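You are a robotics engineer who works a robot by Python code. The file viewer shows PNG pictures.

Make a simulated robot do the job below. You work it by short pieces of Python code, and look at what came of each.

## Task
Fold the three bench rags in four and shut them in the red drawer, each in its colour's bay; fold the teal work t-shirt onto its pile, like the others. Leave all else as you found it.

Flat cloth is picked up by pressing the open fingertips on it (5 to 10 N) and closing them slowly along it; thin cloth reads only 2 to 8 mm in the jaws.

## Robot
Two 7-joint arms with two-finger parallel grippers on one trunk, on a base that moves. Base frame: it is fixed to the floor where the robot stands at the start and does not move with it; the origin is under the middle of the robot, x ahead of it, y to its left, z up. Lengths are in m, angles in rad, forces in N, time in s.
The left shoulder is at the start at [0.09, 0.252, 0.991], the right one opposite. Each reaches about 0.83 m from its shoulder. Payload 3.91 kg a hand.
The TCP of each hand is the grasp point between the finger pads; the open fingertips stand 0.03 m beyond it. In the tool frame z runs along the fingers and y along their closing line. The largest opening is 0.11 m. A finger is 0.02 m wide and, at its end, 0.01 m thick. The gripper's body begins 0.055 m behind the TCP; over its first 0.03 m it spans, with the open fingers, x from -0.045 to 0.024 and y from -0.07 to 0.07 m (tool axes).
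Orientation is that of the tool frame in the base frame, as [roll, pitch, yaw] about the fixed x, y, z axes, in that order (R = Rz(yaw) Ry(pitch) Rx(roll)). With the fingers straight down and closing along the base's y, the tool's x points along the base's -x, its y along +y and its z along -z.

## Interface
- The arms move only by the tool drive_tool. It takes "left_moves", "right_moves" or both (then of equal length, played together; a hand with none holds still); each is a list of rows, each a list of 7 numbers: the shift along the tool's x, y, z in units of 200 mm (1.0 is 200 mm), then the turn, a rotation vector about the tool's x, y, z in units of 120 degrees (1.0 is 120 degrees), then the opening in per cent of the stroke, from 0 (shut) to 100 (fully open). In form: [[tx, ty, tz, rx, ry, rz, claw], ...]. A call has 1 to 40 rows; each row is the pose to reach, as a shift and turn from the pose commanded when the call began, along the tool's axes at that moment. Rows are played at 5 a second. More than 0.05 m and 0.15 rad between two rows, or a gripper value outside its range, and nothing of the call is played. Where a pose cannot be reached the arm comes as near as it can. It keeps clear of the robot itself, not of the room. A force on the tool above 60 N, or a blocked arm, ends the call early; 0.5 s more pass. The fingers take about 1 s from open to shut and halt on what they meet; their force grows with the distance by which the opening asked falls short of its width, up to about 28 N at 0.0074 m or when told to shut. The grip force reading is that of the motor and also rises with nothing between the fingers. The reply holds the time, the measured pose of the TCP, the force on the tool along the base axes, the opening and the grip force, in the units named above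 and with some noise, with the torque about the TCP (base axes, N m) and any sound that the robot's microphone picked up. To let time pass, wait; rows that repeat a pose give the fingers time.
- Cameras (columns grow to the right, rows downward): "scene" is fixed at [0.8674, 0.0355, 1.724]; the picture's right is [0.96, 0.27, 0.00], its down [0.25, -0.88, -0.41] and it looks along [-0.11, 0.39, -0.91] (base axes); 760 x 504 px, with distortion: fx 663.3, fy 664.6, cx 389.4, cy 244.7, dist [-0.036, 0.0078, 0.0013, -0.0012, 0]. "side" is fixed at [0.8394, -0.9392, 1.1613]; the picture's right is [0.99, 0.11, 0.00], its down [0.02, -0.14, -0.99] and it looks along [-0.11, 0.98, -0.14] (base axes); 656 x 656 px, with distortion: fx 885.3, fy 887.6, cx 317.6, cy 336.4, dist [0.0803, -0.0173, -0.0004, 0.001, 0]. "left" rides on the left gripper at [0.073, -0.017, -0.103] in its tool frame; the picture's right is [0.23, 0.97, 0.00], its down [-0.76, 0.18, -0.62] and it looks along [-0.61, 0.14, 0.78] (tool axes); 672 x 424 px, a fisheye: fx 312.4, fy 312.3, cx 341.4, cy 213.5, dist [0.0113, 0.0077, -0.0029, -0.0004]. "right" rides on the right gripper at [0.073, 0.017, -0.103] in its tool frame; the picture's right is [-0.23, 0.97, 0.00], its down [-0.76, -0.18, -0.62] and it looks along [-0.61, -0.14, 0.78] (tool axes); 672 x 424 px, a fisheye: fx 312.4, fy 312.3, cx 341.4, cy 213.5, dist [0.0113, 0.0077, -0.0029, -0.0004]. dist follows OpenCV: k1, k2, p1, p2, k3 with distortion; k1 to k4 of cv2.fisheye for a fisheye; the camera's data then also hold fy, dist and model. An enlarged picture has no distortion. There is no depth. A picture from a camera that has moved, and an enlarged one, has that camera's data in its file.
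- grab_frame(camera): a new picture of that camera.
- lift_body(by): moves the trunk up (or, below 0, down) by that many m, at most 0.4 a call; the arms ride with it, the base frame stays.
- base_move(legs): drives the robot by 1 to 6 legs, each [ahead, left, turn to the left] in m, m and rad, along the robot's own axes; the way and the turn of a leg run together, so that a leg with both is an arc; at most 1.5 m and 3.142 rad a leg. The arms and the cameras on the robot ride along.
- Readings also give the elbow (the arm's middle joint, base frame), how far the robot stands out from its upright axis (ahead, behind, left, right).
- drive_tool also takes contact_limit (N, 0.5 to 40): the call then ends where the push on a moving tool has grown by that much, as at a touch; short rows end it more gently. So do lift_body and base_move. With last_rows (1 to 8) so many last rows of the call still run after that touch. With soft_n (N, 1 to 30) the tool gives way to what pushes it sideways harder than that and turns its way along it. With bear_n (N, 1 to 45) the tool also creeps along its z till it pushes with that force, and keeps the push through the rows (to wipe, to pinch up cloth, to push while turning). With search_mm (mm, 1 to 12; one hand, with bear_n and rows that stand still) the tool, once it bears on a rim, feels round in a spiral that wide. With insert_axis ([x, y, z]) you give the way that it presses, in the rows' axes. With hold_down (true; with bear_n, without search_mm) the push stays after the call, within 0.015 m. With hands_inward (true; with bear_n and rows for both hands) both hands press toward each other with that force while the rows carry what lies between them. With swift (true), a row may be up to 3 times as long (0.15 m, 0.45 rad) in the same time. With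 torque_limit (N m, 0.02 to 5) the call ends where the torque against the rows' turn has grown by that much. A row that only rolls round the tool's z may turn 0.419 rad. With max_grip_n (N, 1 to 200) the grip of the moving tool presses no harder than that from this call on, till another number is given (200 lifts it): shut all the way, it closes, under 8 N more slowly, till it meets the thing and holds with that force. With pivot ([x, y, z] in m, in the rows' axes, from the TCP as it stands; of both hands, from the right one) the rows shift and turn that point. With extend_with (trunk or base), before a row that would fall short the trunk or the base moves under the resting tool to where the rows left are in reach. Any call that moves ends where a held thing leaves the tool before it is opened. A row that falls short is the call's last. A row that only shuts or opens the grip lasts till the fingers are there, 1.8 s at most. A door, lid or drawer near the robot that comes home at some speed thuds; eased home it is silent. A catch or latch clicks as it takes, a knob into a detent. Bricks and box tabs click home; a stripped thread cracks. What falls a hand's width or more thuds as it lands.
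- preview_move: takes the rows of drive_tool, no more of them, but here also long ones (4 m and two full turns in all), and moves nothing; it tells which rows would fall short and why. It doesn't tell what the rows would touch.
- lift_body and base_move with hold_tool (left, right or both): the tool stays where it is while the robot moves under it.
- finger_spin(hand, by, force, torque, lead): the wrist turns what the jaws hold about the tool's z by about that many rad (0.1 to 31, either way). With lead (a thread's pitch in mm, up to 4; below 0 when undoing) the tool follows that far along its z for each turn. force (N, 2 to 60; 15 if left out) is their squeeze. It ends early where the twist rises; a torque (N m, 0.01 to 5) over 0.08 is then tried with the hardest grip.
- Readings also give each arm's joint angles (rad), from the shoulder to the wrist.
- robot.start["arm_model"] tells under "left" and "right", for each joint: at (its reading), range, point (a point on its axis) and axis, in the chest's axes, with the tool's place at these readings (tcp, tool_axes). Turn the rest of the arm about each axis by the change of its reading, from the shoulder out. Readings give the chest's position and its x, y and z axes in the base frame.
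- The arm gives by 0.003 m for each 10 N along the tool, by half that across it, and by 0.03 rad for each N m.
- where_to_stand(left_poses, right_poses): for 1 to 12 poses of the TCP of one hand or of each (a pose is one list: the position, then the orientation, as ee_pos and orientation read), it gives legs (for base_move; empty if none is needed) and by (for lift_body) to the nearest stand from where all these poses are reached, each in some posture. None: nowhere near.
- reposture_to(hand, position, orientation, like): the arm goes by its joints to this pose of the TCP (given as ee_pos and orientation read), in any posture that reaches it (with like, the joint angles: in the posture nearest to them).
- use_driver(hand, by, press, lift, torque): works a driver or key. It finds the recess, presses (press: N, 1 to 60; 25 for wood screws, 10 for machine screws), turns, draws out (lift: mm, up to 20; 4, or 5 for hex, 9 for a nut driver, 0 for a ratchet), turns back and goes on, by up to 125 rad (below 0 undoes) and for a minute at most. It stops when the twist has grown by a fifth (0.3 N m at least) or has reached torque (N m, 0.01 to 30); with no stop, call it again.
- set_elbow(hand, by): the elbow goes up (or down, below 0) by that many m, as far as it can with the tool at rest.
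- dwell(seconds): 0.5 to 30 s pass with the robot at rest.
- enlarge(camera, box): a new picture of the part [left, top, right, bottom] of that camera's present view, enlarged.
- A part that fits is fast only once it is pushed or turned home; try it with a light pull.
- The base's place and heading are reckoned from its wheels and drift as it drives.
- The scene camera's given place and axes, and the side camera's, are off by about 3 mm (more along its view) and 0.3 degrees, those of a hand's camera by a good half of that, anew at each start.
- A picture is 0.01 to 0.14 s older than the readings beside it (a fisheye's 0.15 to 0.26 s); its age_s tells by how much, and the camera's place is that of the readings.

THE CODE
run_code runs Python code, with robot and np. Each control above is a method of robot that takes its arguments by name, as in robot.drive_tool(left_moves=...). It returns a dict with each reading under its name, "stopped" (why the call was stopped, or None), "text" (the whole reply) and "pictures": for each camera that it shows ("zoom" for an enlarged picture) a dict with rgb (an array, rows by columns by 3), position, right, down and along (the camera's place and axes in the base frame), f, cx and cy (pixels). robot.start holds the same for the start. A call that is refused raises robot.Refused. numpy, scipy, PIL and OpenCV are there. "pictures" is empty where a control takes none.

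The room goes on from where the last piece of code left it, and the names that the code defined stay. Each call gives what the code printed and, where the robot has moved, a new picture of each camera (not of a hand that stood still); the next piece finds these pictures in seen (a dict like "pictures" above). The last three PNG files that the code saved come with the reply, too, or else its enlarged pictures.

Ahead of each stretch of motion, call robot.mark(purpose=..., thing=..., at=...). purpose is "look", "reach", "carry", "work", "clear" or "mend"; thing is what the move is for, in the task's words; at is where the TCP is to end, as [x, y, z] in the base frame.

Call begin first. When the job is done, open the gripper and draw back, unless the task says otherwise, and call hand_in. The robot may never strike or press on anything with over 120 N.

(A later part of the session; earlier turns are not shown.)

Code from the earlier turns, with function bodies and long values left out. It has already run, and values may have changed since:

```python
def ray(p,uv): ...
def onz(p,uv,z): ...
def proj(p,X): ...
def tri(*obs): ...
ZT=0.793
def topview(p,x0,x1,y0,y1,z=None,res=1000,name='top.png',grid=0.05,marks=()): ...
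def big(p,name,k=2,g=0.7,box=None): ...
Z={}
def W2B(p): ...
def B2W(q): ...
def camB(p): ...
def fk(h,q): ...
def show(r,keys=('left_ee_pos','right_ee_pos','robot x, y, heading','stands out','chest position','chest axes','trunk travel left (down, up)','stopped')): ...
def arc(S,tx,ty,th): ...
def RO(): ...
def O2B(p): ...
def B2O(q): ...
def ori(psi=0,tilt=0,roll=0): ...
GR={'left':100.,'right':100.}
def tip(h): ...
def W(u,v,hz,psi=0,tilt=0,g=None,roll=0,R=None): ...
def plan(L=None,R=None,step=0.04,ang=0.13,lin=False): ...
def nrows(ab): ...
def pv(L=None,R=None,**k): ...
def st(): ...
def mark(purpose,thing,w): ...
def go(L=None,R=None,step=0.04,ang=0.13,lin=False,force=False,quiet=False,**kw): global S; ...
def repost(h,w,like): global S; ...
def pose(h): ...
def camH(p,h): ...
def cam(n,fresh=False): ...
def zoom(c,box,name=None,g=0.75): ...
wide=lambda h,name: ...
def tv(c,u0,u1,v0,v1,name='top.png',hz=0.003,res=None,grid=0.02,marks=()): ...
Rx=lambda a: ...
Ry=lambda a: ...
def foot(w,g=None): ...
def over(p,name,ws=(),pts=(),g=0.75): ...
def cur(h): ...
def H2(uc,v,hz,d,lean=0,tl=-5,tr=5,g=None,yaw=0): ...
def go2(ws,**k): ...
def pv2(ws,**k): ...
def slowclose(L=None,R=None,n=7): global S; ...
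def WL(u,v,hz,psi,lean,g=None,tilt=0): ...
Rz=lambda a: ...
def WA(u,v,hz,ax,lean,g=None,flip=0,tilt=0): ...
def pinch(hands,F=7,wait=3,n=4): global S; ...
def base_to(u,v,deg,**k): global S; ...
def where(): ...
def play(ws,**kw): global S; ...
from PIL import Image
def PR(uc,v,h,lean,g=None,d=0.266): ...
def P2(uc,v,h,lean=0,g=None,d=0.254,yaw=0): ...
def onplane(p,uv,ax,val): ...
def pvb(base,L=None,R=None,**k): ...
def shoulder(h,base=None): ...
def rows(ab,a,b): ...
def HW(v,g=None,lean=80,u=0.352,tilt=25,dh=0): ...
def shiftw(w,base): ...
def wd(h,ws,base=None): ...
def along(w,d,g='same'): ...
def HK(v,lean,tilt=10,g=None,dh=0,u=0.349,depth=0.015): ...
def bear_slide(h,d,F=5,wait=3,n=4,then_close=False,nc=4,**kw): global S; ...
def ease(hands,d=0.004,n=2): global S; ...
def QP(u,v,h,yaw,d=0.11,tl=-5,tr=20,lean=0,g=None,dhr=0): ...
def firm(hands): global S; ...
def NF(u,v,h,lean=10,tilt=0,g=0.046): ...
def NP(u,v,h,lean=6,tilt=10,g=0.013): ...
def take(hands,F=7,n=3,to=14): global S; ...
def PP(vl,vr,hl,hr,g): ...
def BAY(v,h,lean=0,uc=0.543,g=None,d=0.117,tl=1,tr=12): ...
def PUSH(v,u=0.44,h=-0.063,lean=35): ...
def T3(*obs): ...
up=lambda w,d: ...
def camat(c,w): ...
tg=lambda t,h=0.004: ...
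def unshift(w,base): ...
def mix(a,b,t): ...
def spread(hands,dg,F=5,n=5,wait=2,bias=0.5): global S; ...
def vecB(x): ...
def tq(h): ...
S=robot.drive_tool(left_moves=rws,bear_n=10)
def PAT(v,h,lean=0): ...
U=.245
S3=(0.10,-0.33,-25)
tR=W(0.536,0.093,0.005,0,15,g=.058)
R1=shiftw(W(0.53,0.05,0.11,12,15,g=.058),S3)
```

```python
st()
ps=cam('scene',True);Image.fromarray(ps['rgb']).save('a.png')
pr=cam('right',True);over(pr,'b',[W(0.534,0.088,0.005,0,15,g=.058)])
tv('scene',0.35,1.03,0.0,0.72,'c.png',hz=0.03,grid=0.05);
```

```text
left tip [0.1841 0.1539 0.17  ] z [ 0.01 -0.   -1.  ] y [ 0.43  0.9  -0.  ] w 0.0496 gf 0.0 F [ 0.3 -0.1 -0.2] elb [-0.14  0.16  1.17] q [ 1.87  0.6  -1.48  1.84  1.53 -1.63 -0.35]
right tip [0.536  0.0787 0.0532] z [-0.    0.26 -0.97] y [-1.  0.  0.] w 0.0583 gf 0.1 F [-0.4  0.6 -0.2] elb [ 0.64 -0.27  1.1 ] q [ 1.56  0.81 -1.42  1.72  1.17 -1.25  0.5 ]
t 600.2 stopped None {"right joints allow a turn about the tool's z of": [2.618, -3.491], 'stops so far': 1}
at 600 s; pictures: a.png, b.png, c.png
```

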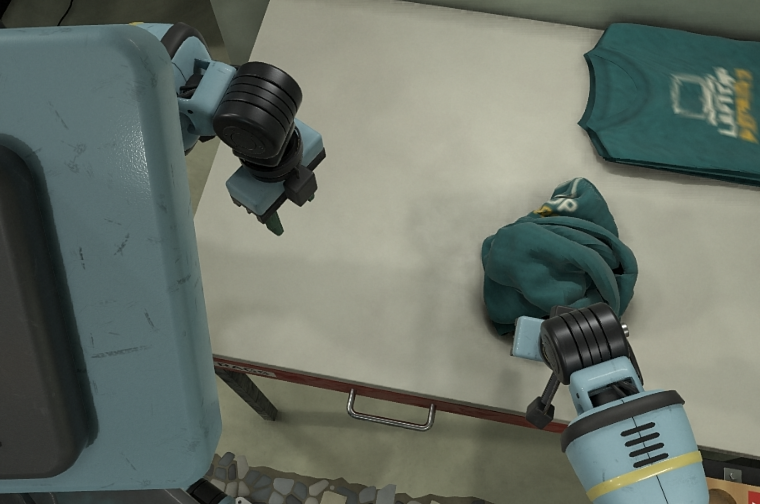

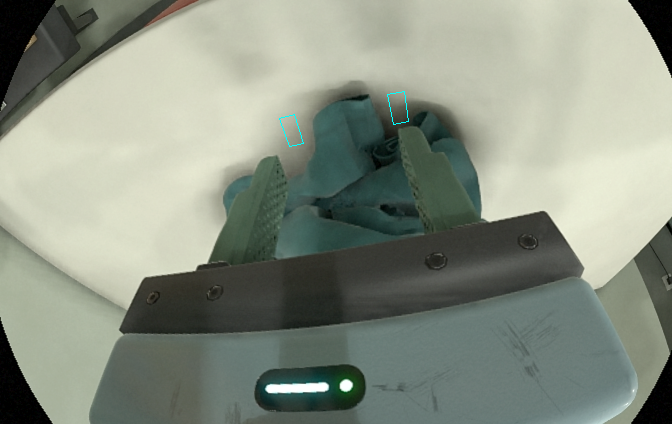

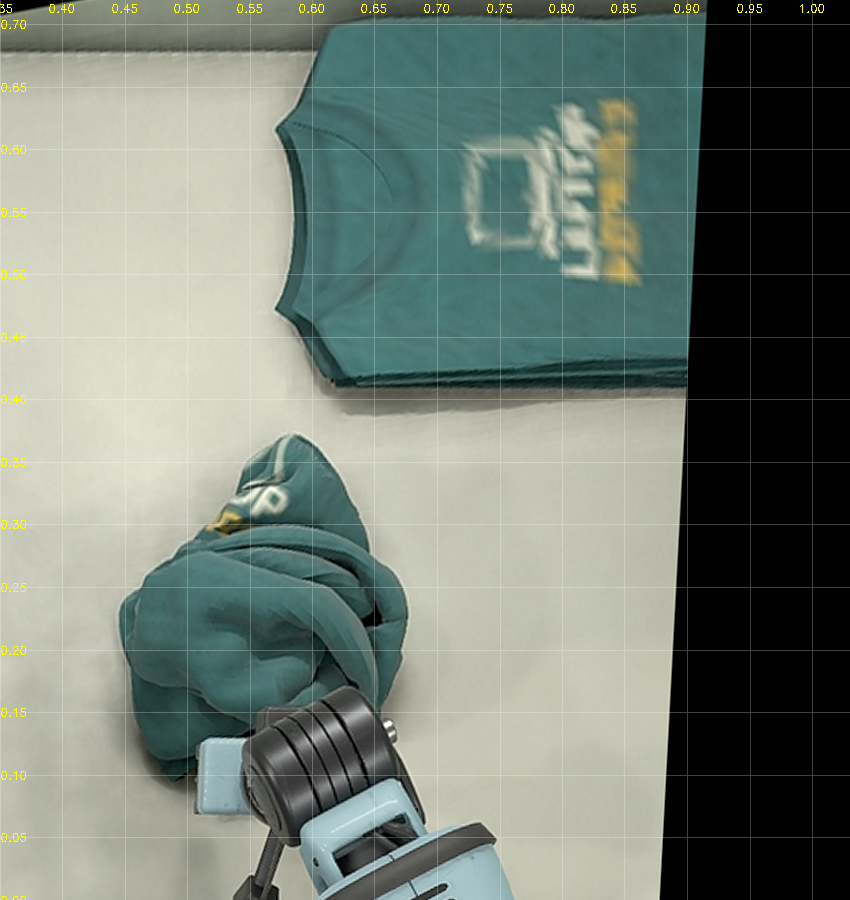

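```python
p=zoom('right',[250,60,500,250],'z1',g=0.6)
Image.fromarray(np.clip((Z['heap0']['rgb']/255.)**0.7*255,0,255).astype(np.uint8)).save('z2.png')
p=cam('side',True);Image.fromarray(p['rgb']).save('z3.png')
```

```text
at 600 s; pictures: z1.png, z2.png, z3.png
```

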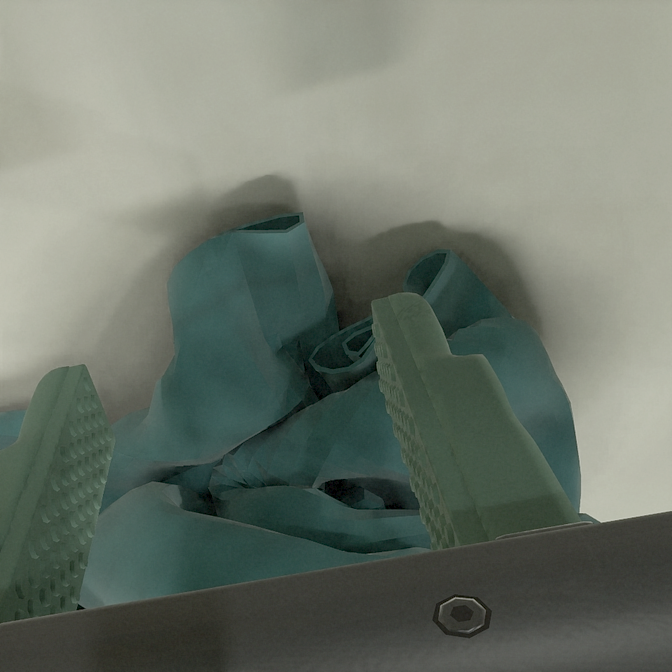

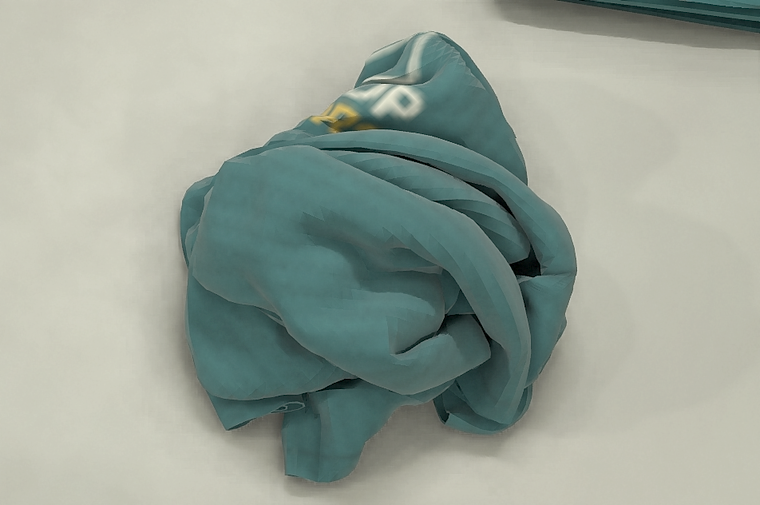

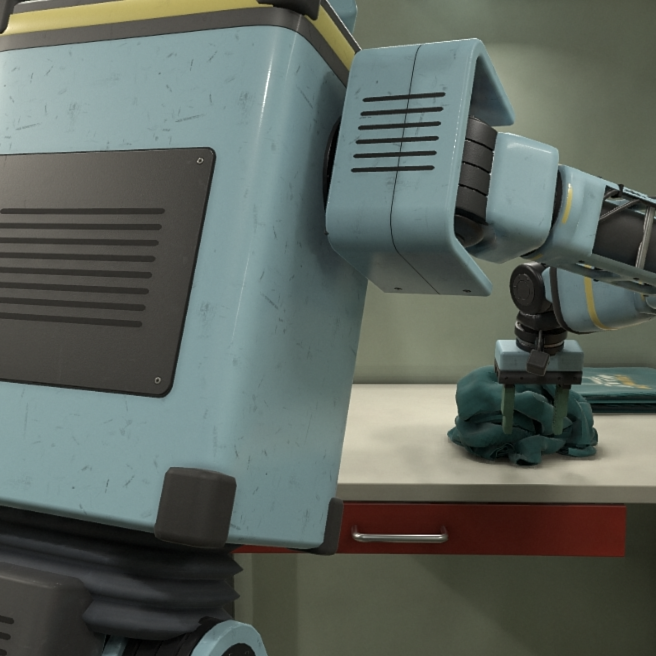

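```python
tR=W(0.534,0.088,0.005,0,15,g=.058)
mark('reach','teal t-shirt',tR)
go(R=[tR,(tR[0],tR[1],0.)],step=0.02,quiet=True)
GR['right']
st()
```

```text
left tip [0.1841 0.154  0.1697] z [ 0.01 -0.   -1.  ] y [ 0.43  0.9  -0.  ] w 0.0496 gf 0.1 F [ 0.   0.2 -0.2] elb [-0.14  0.16  1.17] q [ 1.87  0.6  -1.48  1.84  1.53 -1.63 -0.35]
right tip [0.5341 0.0892 0.0054] z [-0.    0.26 -0.97] y [-1.  0.  0.] w 0.0064 gf 3.4 F [-0.7  0.7  0. ] elb [ 0.63 -0.25  1.08] q [ 1.5   0.75 -1.46  1.61  1.12 -1.16  0.48]
t 611.1 stopped None {'left_mean force': [0.06, 0.25, -0.17], 'right_mean force': [-0.74, 0.52, 0.05], "right joints allow a turn about the tool's z of": [3.665, -3.491], 'stops so far': 1}
at 611 s; pictures: scene, right, side
```

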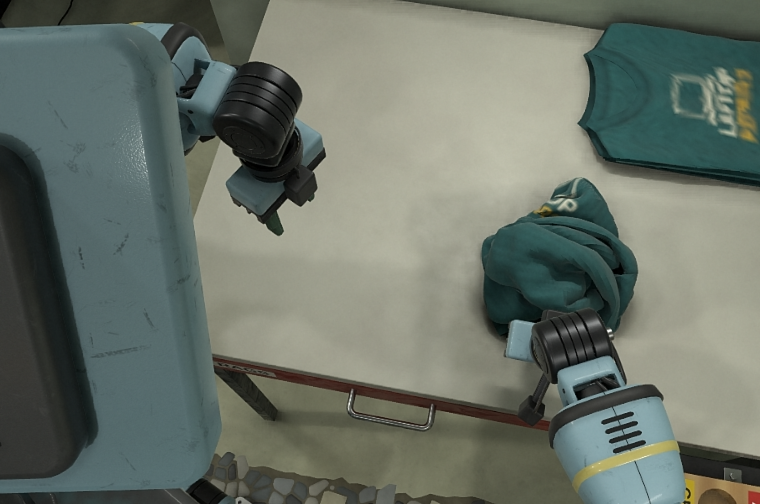

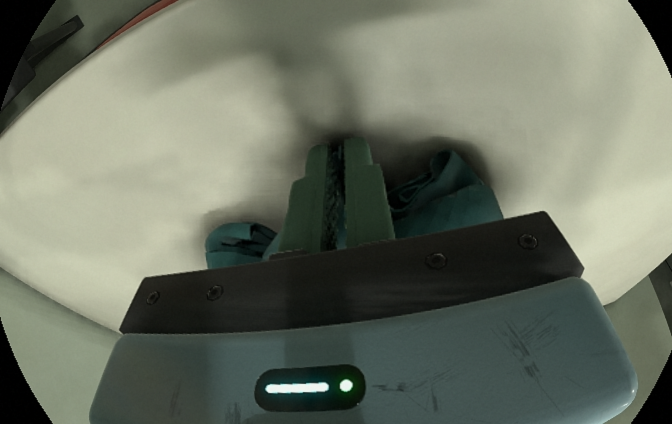

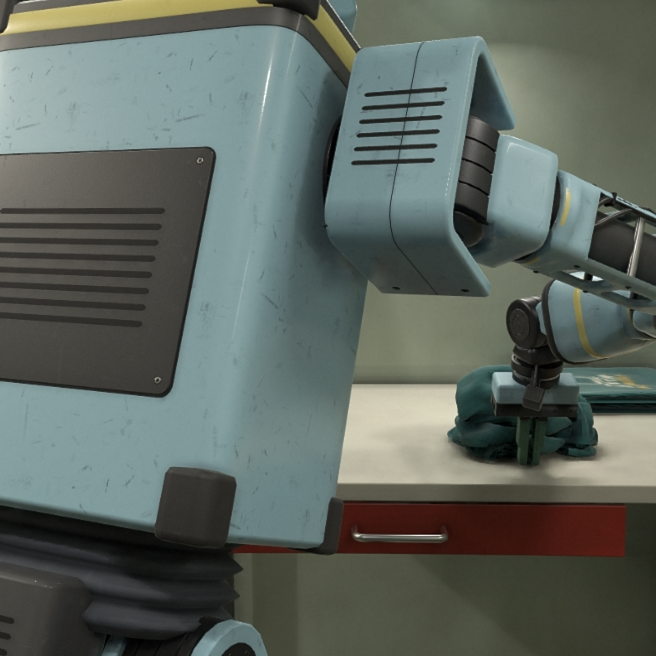

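```python
ws=[W(0.534,0.09,0.08,0,20),W(0.53,0.11,0.40,0,50),W(0.52,0.13,0.82,0,85)]
print(pv(R=ws),wd('right',ws))
mark('work','teal t-shirt',ws[-1])
print(firm(['right']))
```

```text
(20, 'every row is in reach') [0.457, 0.404, 0.563]
shut [('right', 0.0049, 27.6)] 612.0
True
at 612 s; pictures: scene, side
```

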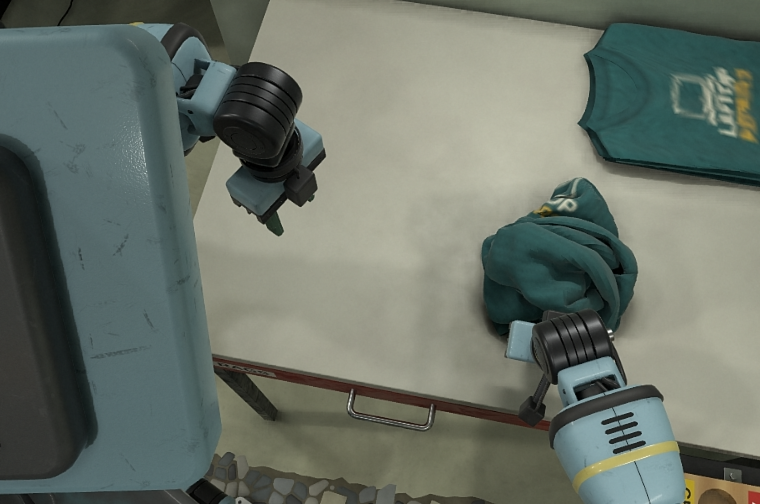

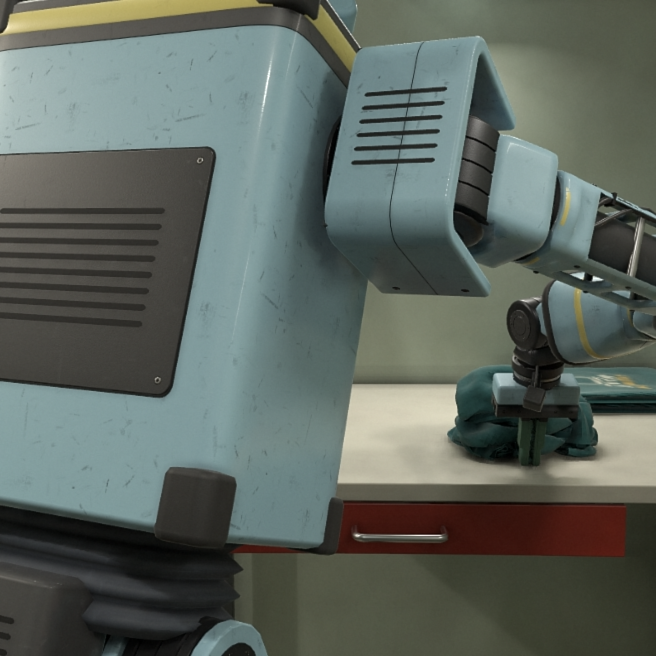

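```python
GR['right']=0.
ws=[W(0.53,0.085,0.08,0,20),W(0.52,0.09,0.40,0,50),W(0.52,0.12,0.82,0,85)]
mark('work','teal t-shirt',ws[-1])
go(R=ws,step=0.04)
```

```text
left tip [0.1842 0.154  0.1697] z [ 0.01 -0.   -1.  ] y [ 0.43  0.9  -0.  ] w 0.0496 gf 0.0 F [-0.1 -0.1 -0.3] elb [-0.14  0.16  1.17] q [ 1.87  0.6  -1.48  1.84  1.53 -1.63 -0.35]
right tip [0.5178 0.1203 0.8183] z [-0.    1.   -0.09] y [-1. -0. -0.] w 0.0046 gf 28.0 F [-1.   1.3 -1.8] elb [ 0.58 -0.23  1.36] q [ 2.52  0.54 -0.88  1.23  1.24 -1.25  0.34]
t 617.1 stopped None {"right joints allow a turn about the tool's z of": [3.316, -3.316], 'stops so far': 1}
at 618 s; pictures: scene, right, side
```

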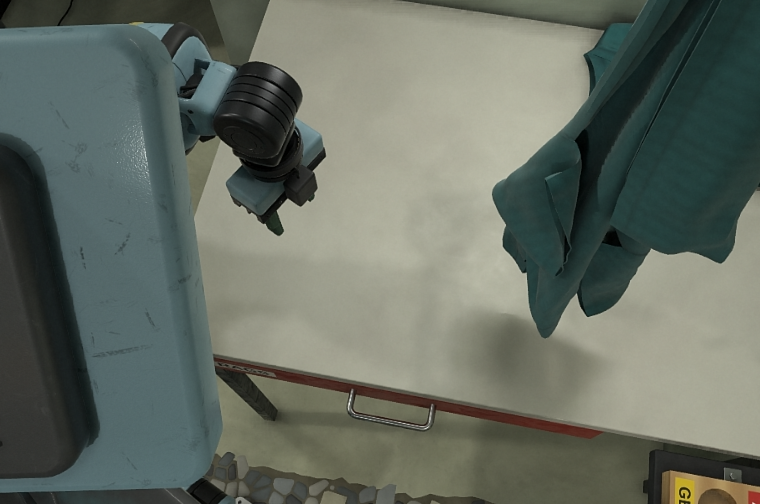

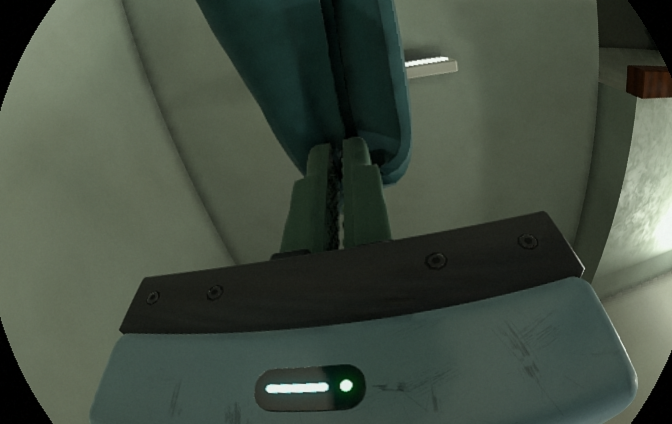

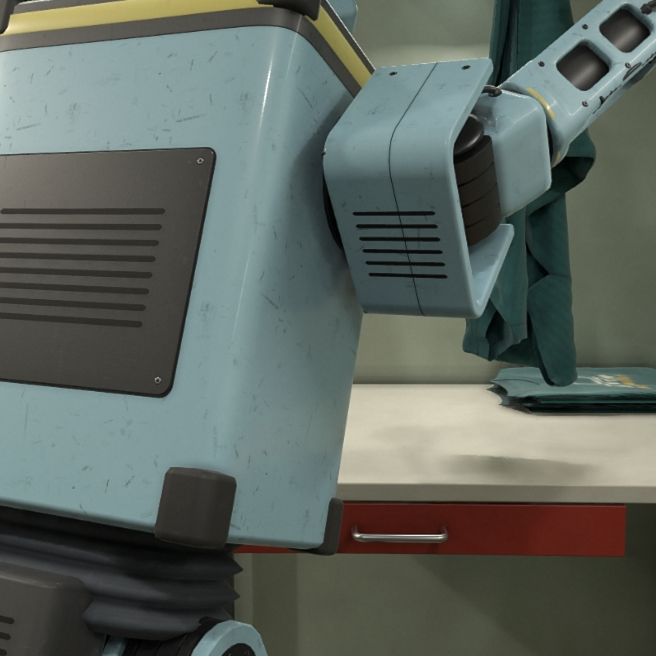

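```python
zoom('scene',[460,0,760,350],'s1',g=0.6)
zoom('side',[400,100,656,420],'s2',g=0.55)
zoom('right',[180,0,480,250],'s3',g=0.55);
```

```text
at 622 s; pictures: s1.png, s2.png, s3.png
```

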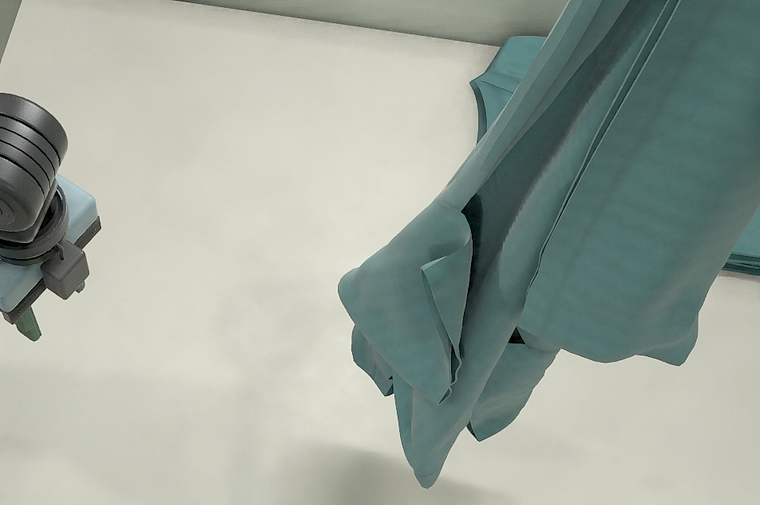

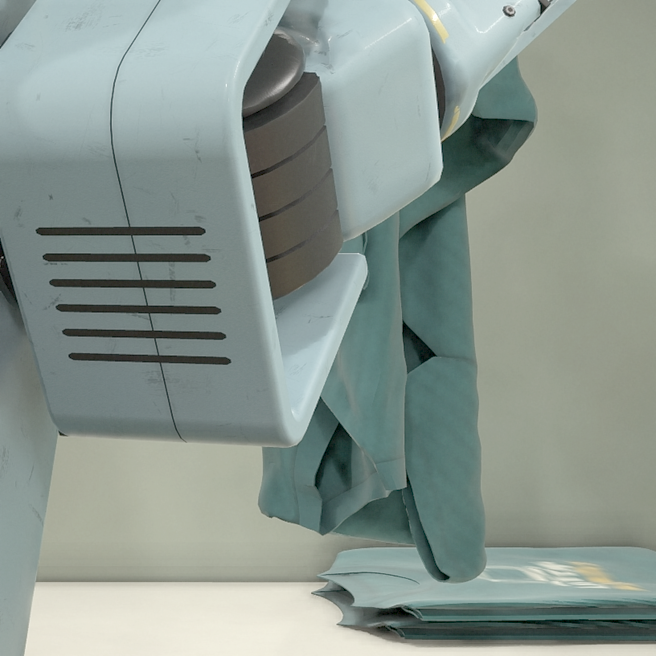

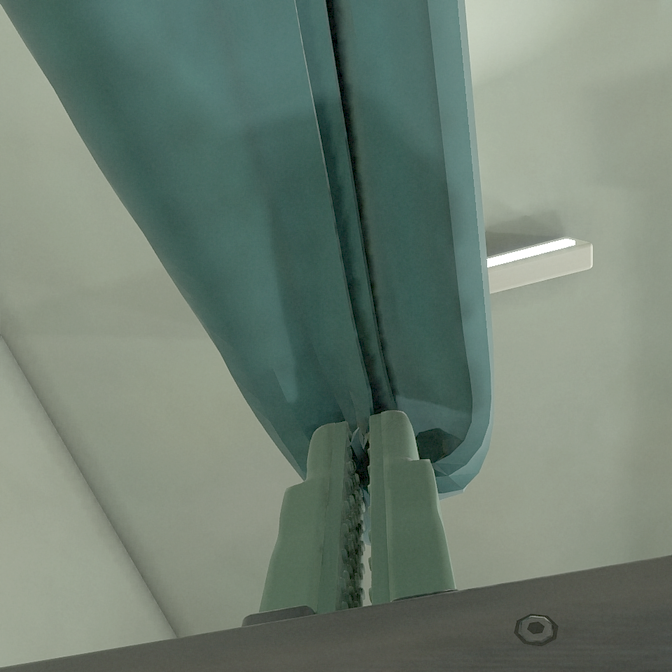

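```python
a=zoom('scene',[480,120,680,345],'s1',g=0.55)
b=zoom('side',[450,250,600,400],'s2',g=0.5)
c=zoom('side',[440,0,656,216],'s3',g=0.5)
ps=cam('scene',True);pd=cam('side',True)
for n,x,y in [('low',(545,337),(562,386)),('hem',(725,262),(596,155)),('sl',(588,316),(562,386)),('l1',(494,192),(464,348)),('l2',(524,272),(490,360))]:
    print(n,T3((ps,x),(pd,y)))
```

```text
low (array([0.558 , 0.0689, 0.1224]), [0.024, 0.024])
hem (array([0.6131, 0.0589, 0.4387]), [0.0017, 0.0017])
sl (array([0.5909, 0.1139, 0.1145]), [0.003, 0.003])
l1 (array([0.4572, 0.2501, 0.1491]), [0.0141, 0.0141])
l2 (array([0.4953, 0.1456, 0.1471]), [0.0, 0.0])
at 622 s; pictures: s1.png, s2.png, s3.png
```

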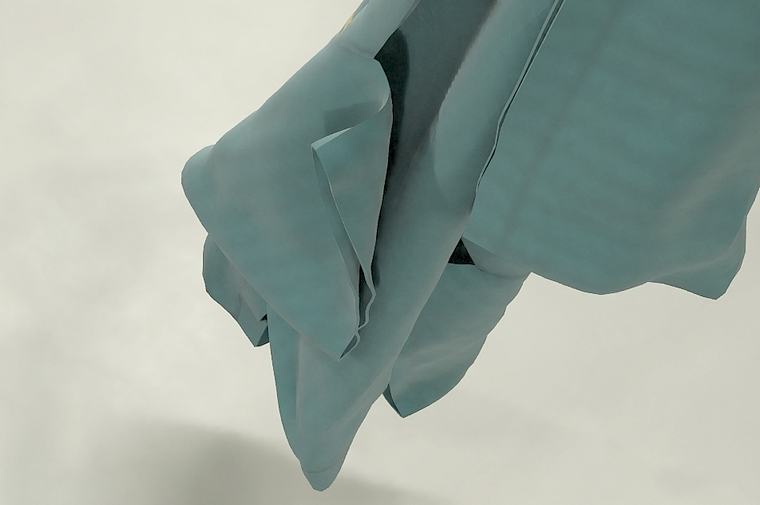

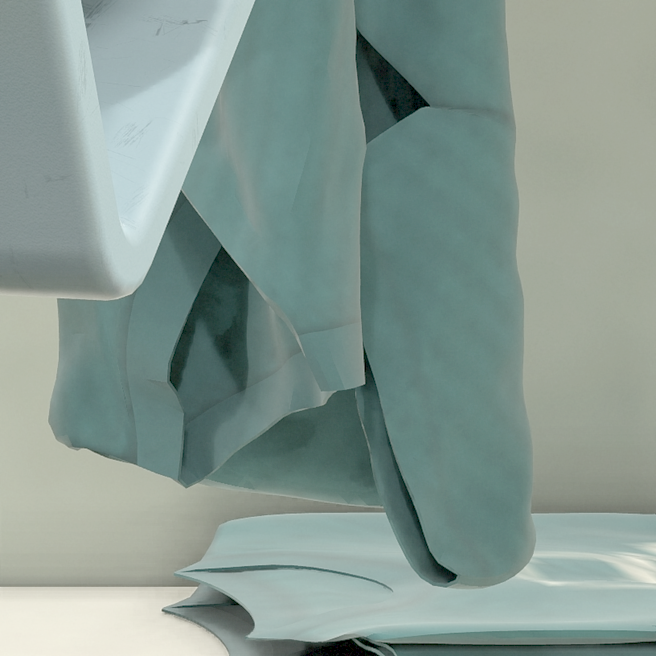

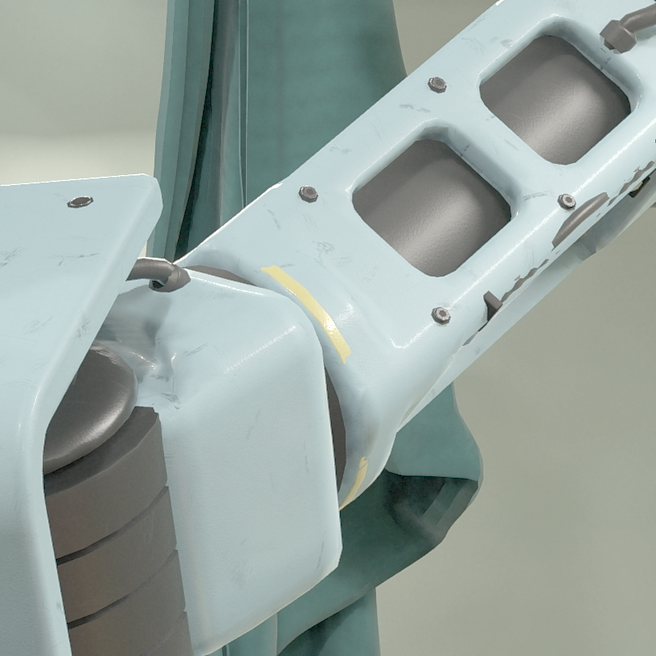

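```python
wl=W(0.31,0.13,0.25,-90,62,g=0.07)
print(wl[1].round(2),pv(L=[wl]),wd('left',[wl]))
mark('reach','teal t-shirt',wl)
go(L=[wl])
```

```text
[[-0.47 -0.    0.88]
 [-0.    1.    0.  ]
 [-0.88  0.   -0.47]] (9, 'every row is in reach') [0.384]
left tip [0.3101 0.1301 0.2497] z [ 0.89 -0.   -0.47] y [-0.  1. -0.] w 0.0705 gf 0.0 F [ 1.8 -0.   0.8] elb [-0.2   0.13  1.09] q [ 1.5   0.75 -1.16  2.08  1.21 -0.73  0.14]
right tip [0.5176 0.1202 0.8186] z [-0.    1.   -0.09] y [-1. -0. -0.] w 0.0046 gf 28.3 F [-1.   1.2 -1.6] elb [ 0.58 -0.23  1.36] q [ 2.52  0.54 -0.88  1.23  1.24 -1.25  0.33]
t 624.5 stopped None {"left joints allow a turn about the tool's z of": [6.109, -3.491], 'stops so far': 1}
at 625 s; pictures: scene, left, side
```

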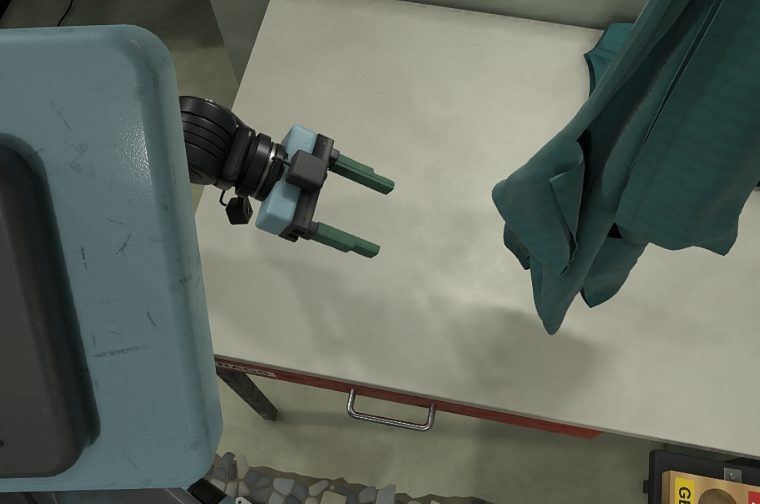

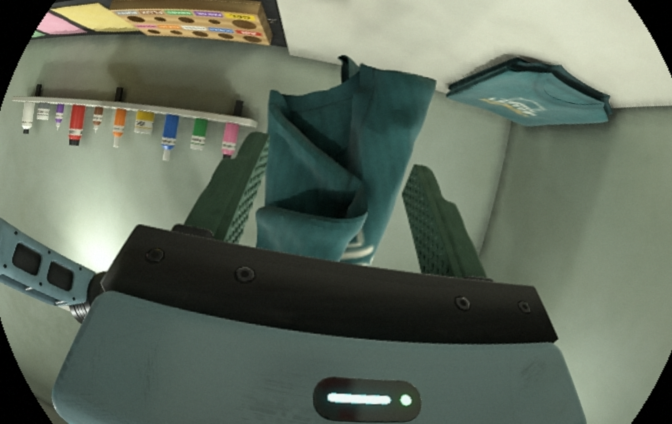

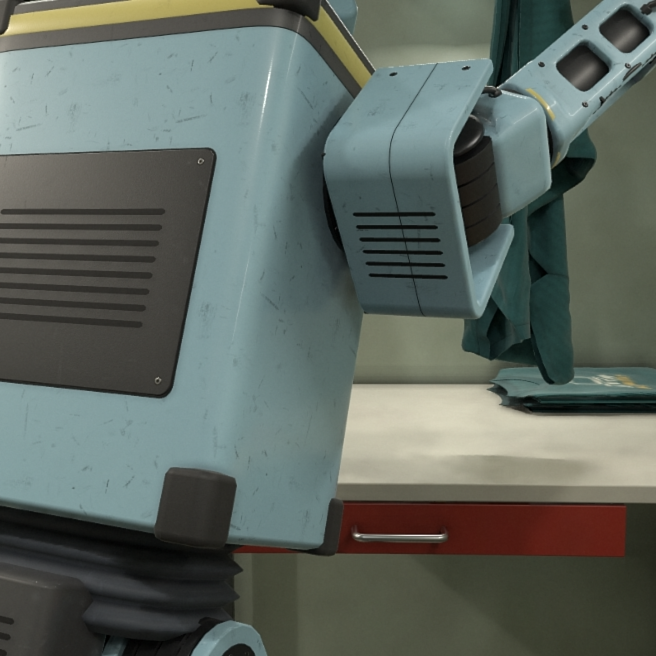

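```python
def zr(c,box,name,g=0.55,rot=2):
    p=zoom(c,box);Z[name]=p
    im=np.clip((p['rgb']/255.)**g*255*1.05,0,255).astype(np.uint8)
    Image.fromarray(np.rot90(im,rot)).save(name+'.png');return p
a=zr('left',[235,40,455,270],'s1',rot=2)
b=zoom('side',[450,250,600,400],'s2',g=0.5)
c=zoom('scene',[480,120,680,345],'s3',g=0.55)
```

```text
at 625 s; pictures: s1.png, s2.png, s3.png
```

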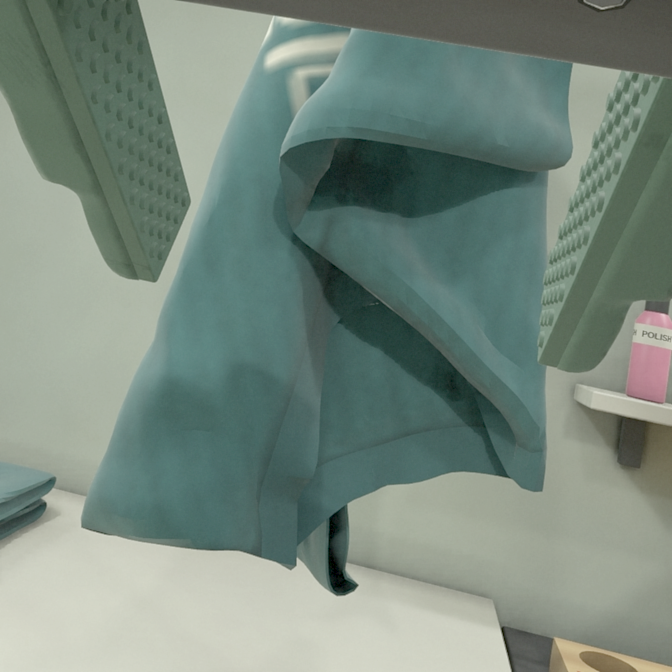

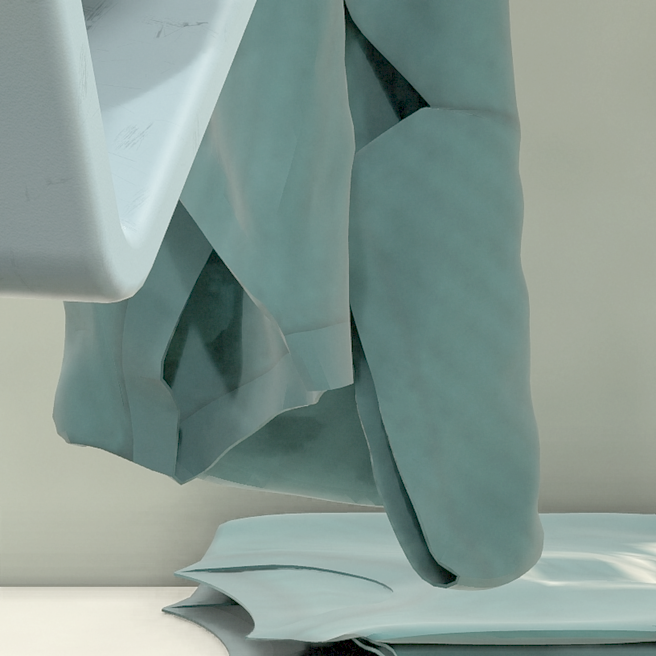

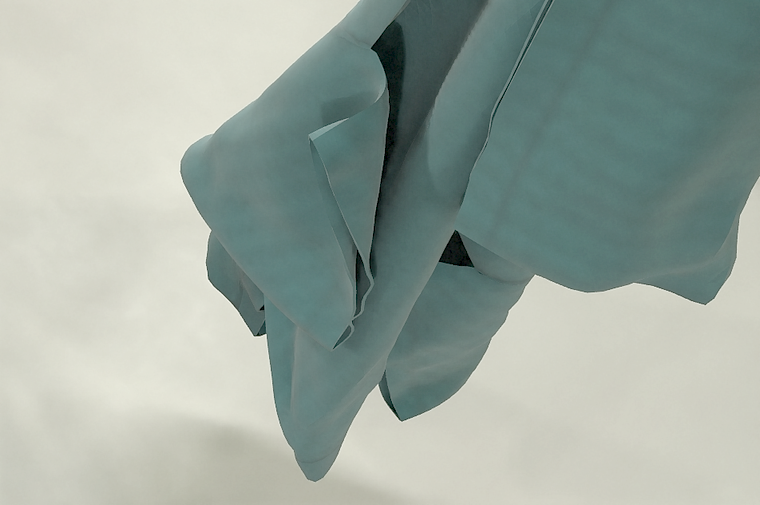

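```python
r2=lambda x,y:(671-x,671-y)
print('tip1',T3((a,r2(295,568)),(b,(178,483)),(c,(258,337))))
print('tip1 band',T3((a,r2(260,556)),(b,(133,462))))
print('tip2',T3((a,r2(543,490)),(b,(352,383)),(c,(315,480))))
print('farfold',T3((a,r2(82,527)),(b,(55,425))),T3((a,r2(82,527)),(b,(70,443))),T3((a,r2(82,527)),(b,(200,481))))
print('seamN',T3((a,r2(280,155)),(c,(182,165))),T3((a,r2(295,235)),(c,(182,165))))
print('slN',T3((a,r2(570,163)),(c,(335,348))))
print('slF',T3((a,r2(345,595)),(b,(452,586)),(c,(400,420))))
for x,y in [(200,548),(240,551),(150,540),(110,533)]:
    print((x,y),[np.round(onplane(a,r2(x,y),np.array([uu,0,0]),np.array([1,0,0]))-[0,0,ZT],3) for uu in (0.46,0.48,0.5)] if 0 else '')
```

```text
tip1 (array([0.497 , 0.1498, 0.1421]), [0.0042, 0.0035, 0.002])
tip1 band (array([0.4817, 0.1613, 0.1475]), [0.0035, 0.0035])
tip2 (array([0.5311, 0.0552, 0.1883]), [0.0057, 0.006, 0.0017])
farfold (array([0.4633, 0.2258, 0.1488]), [0.005, 0.005]) (array([0.4698, 0.2282, 0.1442]), [0.0026, 0.0026]) (array([0.5202, 0.2468, 0.1273]), [0.0027, 0.0027])
seamN (array([0.4309, 0.174 , 0.288 ]), [0.0024, 0.0024]) (array([0.4343, 0.1732, 0.2672]), [0.0087, 0.0087])
slN (array([0.5067, 0.0701, 0.3222]), [0.0027, 0.0027])
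slF (array([0.5874, 0.1305, 0.1087]), [0.0056, 0.0056, 0.0038])
(200, 548) 
(240, 551) 
(150, 540) 
(110, 533) 
at 625 s; pictures: none, as the robot has not moved
```

```python
wr=W(0.52,0.09,0.985,0,115)
wl=W(0.39,0.20,0.25,-90,115,g=0.05)
print(pv(L=[wl],R=[wr]),wd('left',[wl]),wd('right',[wr]))
mark('reach','teal t-shirt',wl)
go(L=[wl],R=[wr],step=0.025,ang=0.1)
```

```text
(8, 'every row is in reach') [0.538] [0.596]
left tip [0.3899 0.1999 0.2498] z [ 0.91 -0.    0.41] y [0. 1. 0.] w 0.0496 gf 0.1 F [3.  0.  1.3] elb [-0.05 -0.    0.91] q [ 0.87  0.08 -0.44  1.4   2.22 -0.7  -1.69]
right tip [0.5212 0.0898 0.9844] z [-0.    0.9   0.43] y [-1. -0.  0.] w 0.0046 gf 27.9 F [-1.   1.2 -1.8] elb [ 0.54 -0.22  1.4 ] q [ 2.63  0.4  -0.79  0.95  1.08 -0.8   0.25]
t 627.8 stopped None {"left joints allow a turn about the tool's z of": [1.396, -5.061], "right joints allow a turn about the tool's z of": [3.491, -3.316], 'stops so far': 1}
at 628 s; pictures: scene, right, left, side
```

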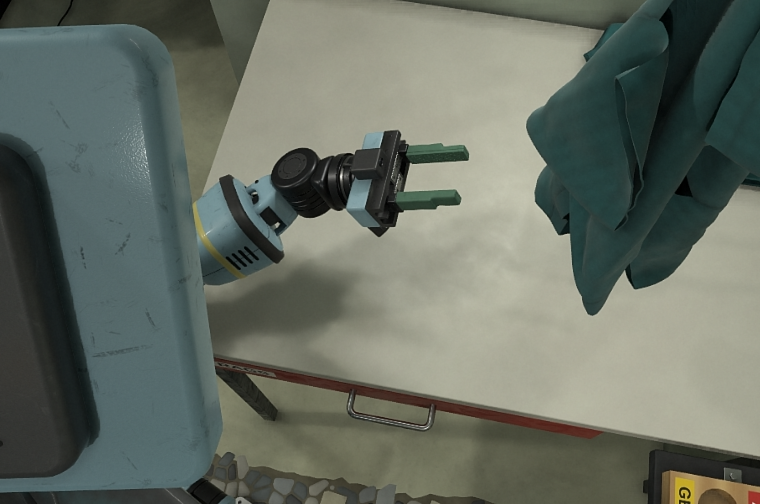

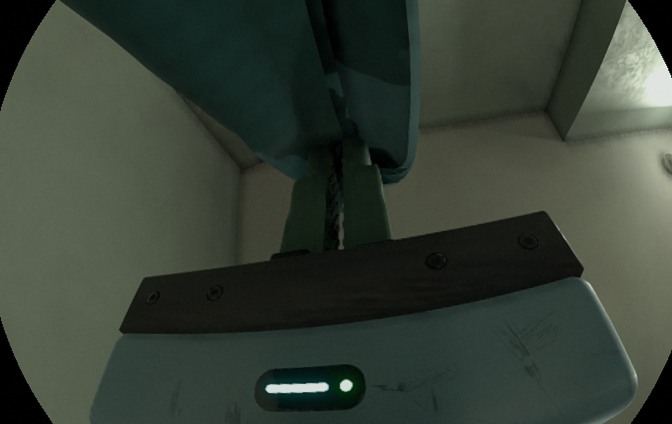

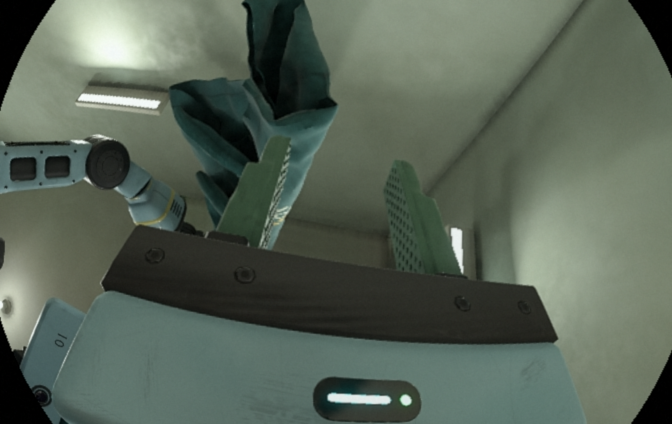

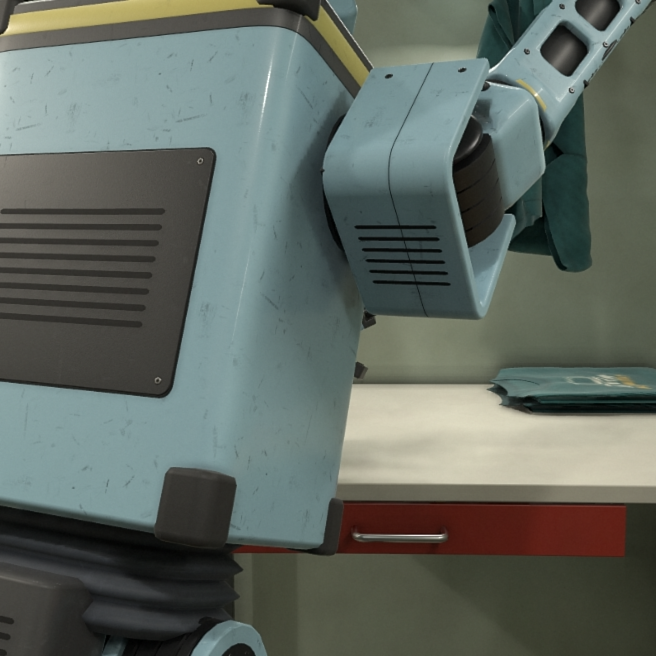

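```python
a=zr('left',[160,0,370,210],'s1',rot=2,g=0.5)
b=zoom('side',[480,170,610,300],'s2',g=0.5)
c=zoom('scene',[510,100,730,330],'s3',g=0.55)
```

```text
at 629 s; pictures: s1.png, s2.png, s3.png
```

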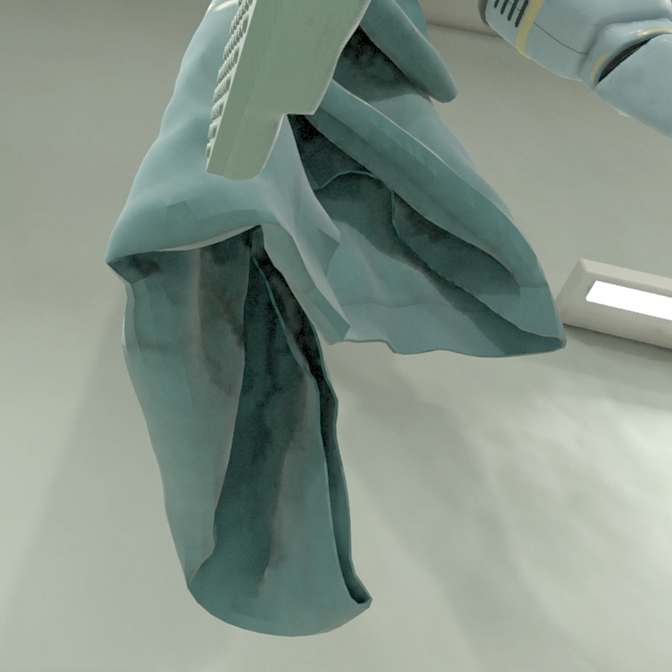

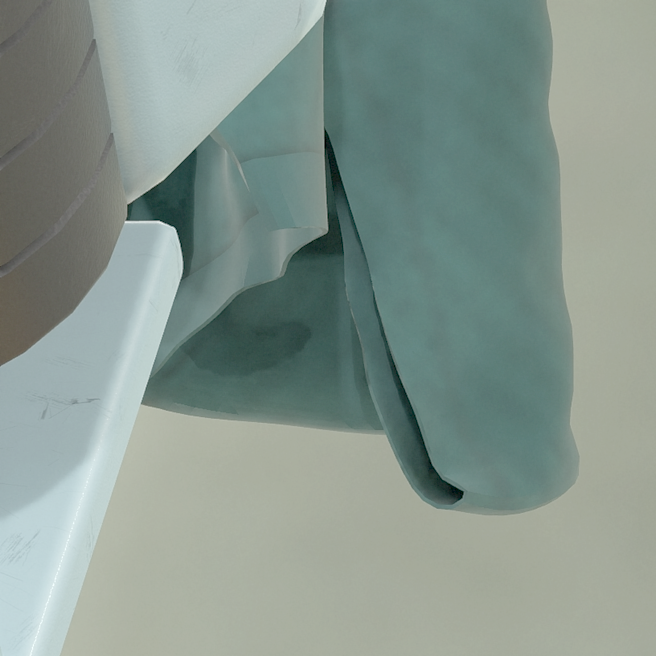

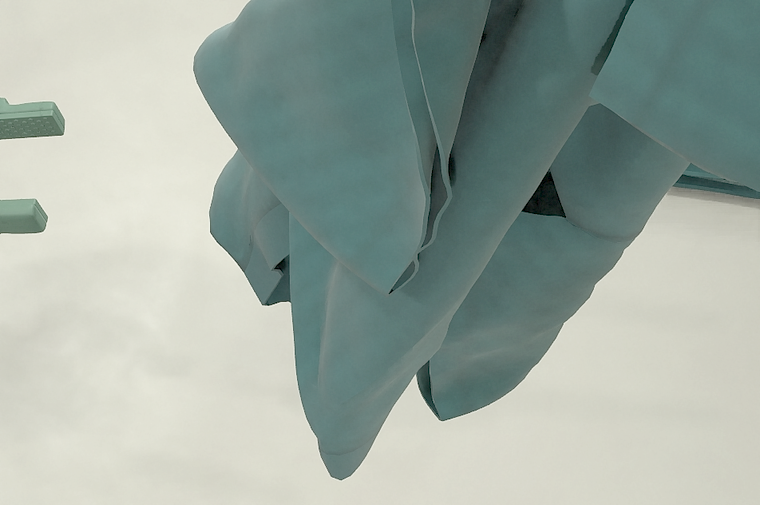

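```python
print('slF',T3((a,r2(372,602)),(b,(452,505)),(c,(441,420))))
print('tip1',T3((a,r2(348,338)),(c,(264,304))))
print('tip2',T3((a,r2(565,345)),(b,(327,231)),(c,(340,478))))
# far edge: intersect with heights, compare with side view
for xy in [(260,225),(107,262),(125,345),(145,430),(165,520),(188,590),(280,635)]:
    out=[]
    for h in (0.275,0.285,0.295,0.305,0.315):
        x=onz(a,r2(*xy),ZT+h);out.append((x[:2].round(3).tolist(),proj(b,x)[0].round().astype(int).tolist()))
    print(xy,out)
```

```text
slF (array([0.5951, 0.0854, 0.2825]), [0.0048, 0.0048, 0.0044])
tip1 (array([0.5054, 0.1142, 0.3115]), [0.004, 0.004])
tip2 (array([0.5356, 0.0172, 0.3586]), [0.0036, 0.0026, 0.0042])
(260, 225) [([0.433, 0.155], [-153, 519]), ([0.442, 0.153], [-119, 486]), ([0.452, 0.151], [-86, 452]), ([0.461, 0.149], [-52, 417]), ([0.47, 0.147], [-19, 383])]
(107, 262) [([0.459, 0.193], [-82, 511]), ([0.47, 0.193], [-45, 477]), ([0.481, 0.194], [-8, 444]), ([0.492, 0.194], [29, 410]), ([0.503, 0.195], [67, 376])]
(125, 345) [([0.491, 0.183], [30, 513]), ([0.504, 0.183], [75, 479]), ([0.517, 0.183], [121, 446]), ([0.53, 0.183], [166, 412]), ([0.543, 0.183], [212, 378])]
(145, 430) [([0.528, 0.172], [163, 516]), ([0.544, 0.171], [218, 482]), ([0.56, 0.171], [274, 448]), ([0.575, 0.17], [329, 414]), ([0.591, 0.169], [385, 380])]
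(165, 520) [([0.574, 0.159], [331, 519]), ([0.593, 0.157], [398, 485]), ([0.612, 0.155], [466, 451]), ([0.631, 0.154], [535, 417]), ([0.65, 0.152], [603, 383])]
(188, 590) [([0.614, 0.144], [482, 523]), ([0.636, 0.141], [562, 489]), ([0.657, 0.139], [641, 455]), ([0.679, 0.136], [722, 420]), ([0.701, 0.133], [803, 386])]
(280, 635) [([0.627, 0.108], [560, 533]), ([0.649, 0.103], [648, 498]), ([0.671, 0.097], [736, 463]), ([0.694, 0.092], [826, 428]), ([0.716, 0.087], [916, 393])]
at 629 s; pictures: none, as the robot has not moved
```

```python
pl=cam('left',True);ps=cam('scene',True);pd=cam('side',True)
print('scene cam in left pic',proj(pl,np.array(ps['position'])),ps['position'])
print('chest',O2B(S['chest position']),np.array(S['chest axes']).round(2),{k:v for k,v in S.items() if 'stand' in k})
for z in (1.25,1.3,1.35,1.4):
    print(z,[onz(ps,x,z).round(3)[:2].tolist() for x in [(150,45),(175,100),(215,440),(0,30),(0,490)]])
for du,dv in [(-0.10,0.0),(-0.12,0.0),(-0.10,-0.04),(-0.14,0.02)]:
    wl=W(0.585+du,0.164+dv,0.317,-110,130,g=0.04);wr=W(0.52+du,0.09+dv,0.985,0,115)
    print(du,dv,wd('left',[wl]),wd('right',[wr]),pv(L=[along(wl,-0.08),wl],R=[wr,wr]))
```

```text
scene cam in left pic [[141.9964 291.9352]] [ 0.3855 -0.1941  1.724 ]
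chest [ 0.1089 -0.2983  1.1942] [[ 0.29  0.89 -0.36]
 [-0.95  0.31  0.  ]
 [ 0.11  0.35  0.93]] {'stands out': [0.63, 0.28, 0.33, 0.44]}
1.25 [[0.094, 0.169], [0.136, 0.115], [0.255, -0.154], [-0.051, 0.162], [0.12, -0.214]]
1.3 [[0.125, 0.131], [0.162, 0.083], [0.268, -0.158], [-0.005, 0.124], [0.148, -0.212]]
1.35 [[0.155, 0.093], [0.189, 0.05], [0.282, -0.162], [0.041, 0.087], [0.176, -0.21]]
1.4 [[0.186, 0.054], [0.215, 0.017], [0.296, -0.167], [0.087, 0.049], [0.204, -0.208]]
-0.1 0.0 [0.631] [0.575] (6, 'every row is in reach')
-0.12 0.0 [0.617] [0.573] (7, 'every row is in reach')
-0.1 -0.04 [0.607] [0.557] (6, 'every row is in reach')
-0.14 0.02 [0.617] [0.581] (8, 'every row is in reach')
at 629 s; pictures: scene, side
```

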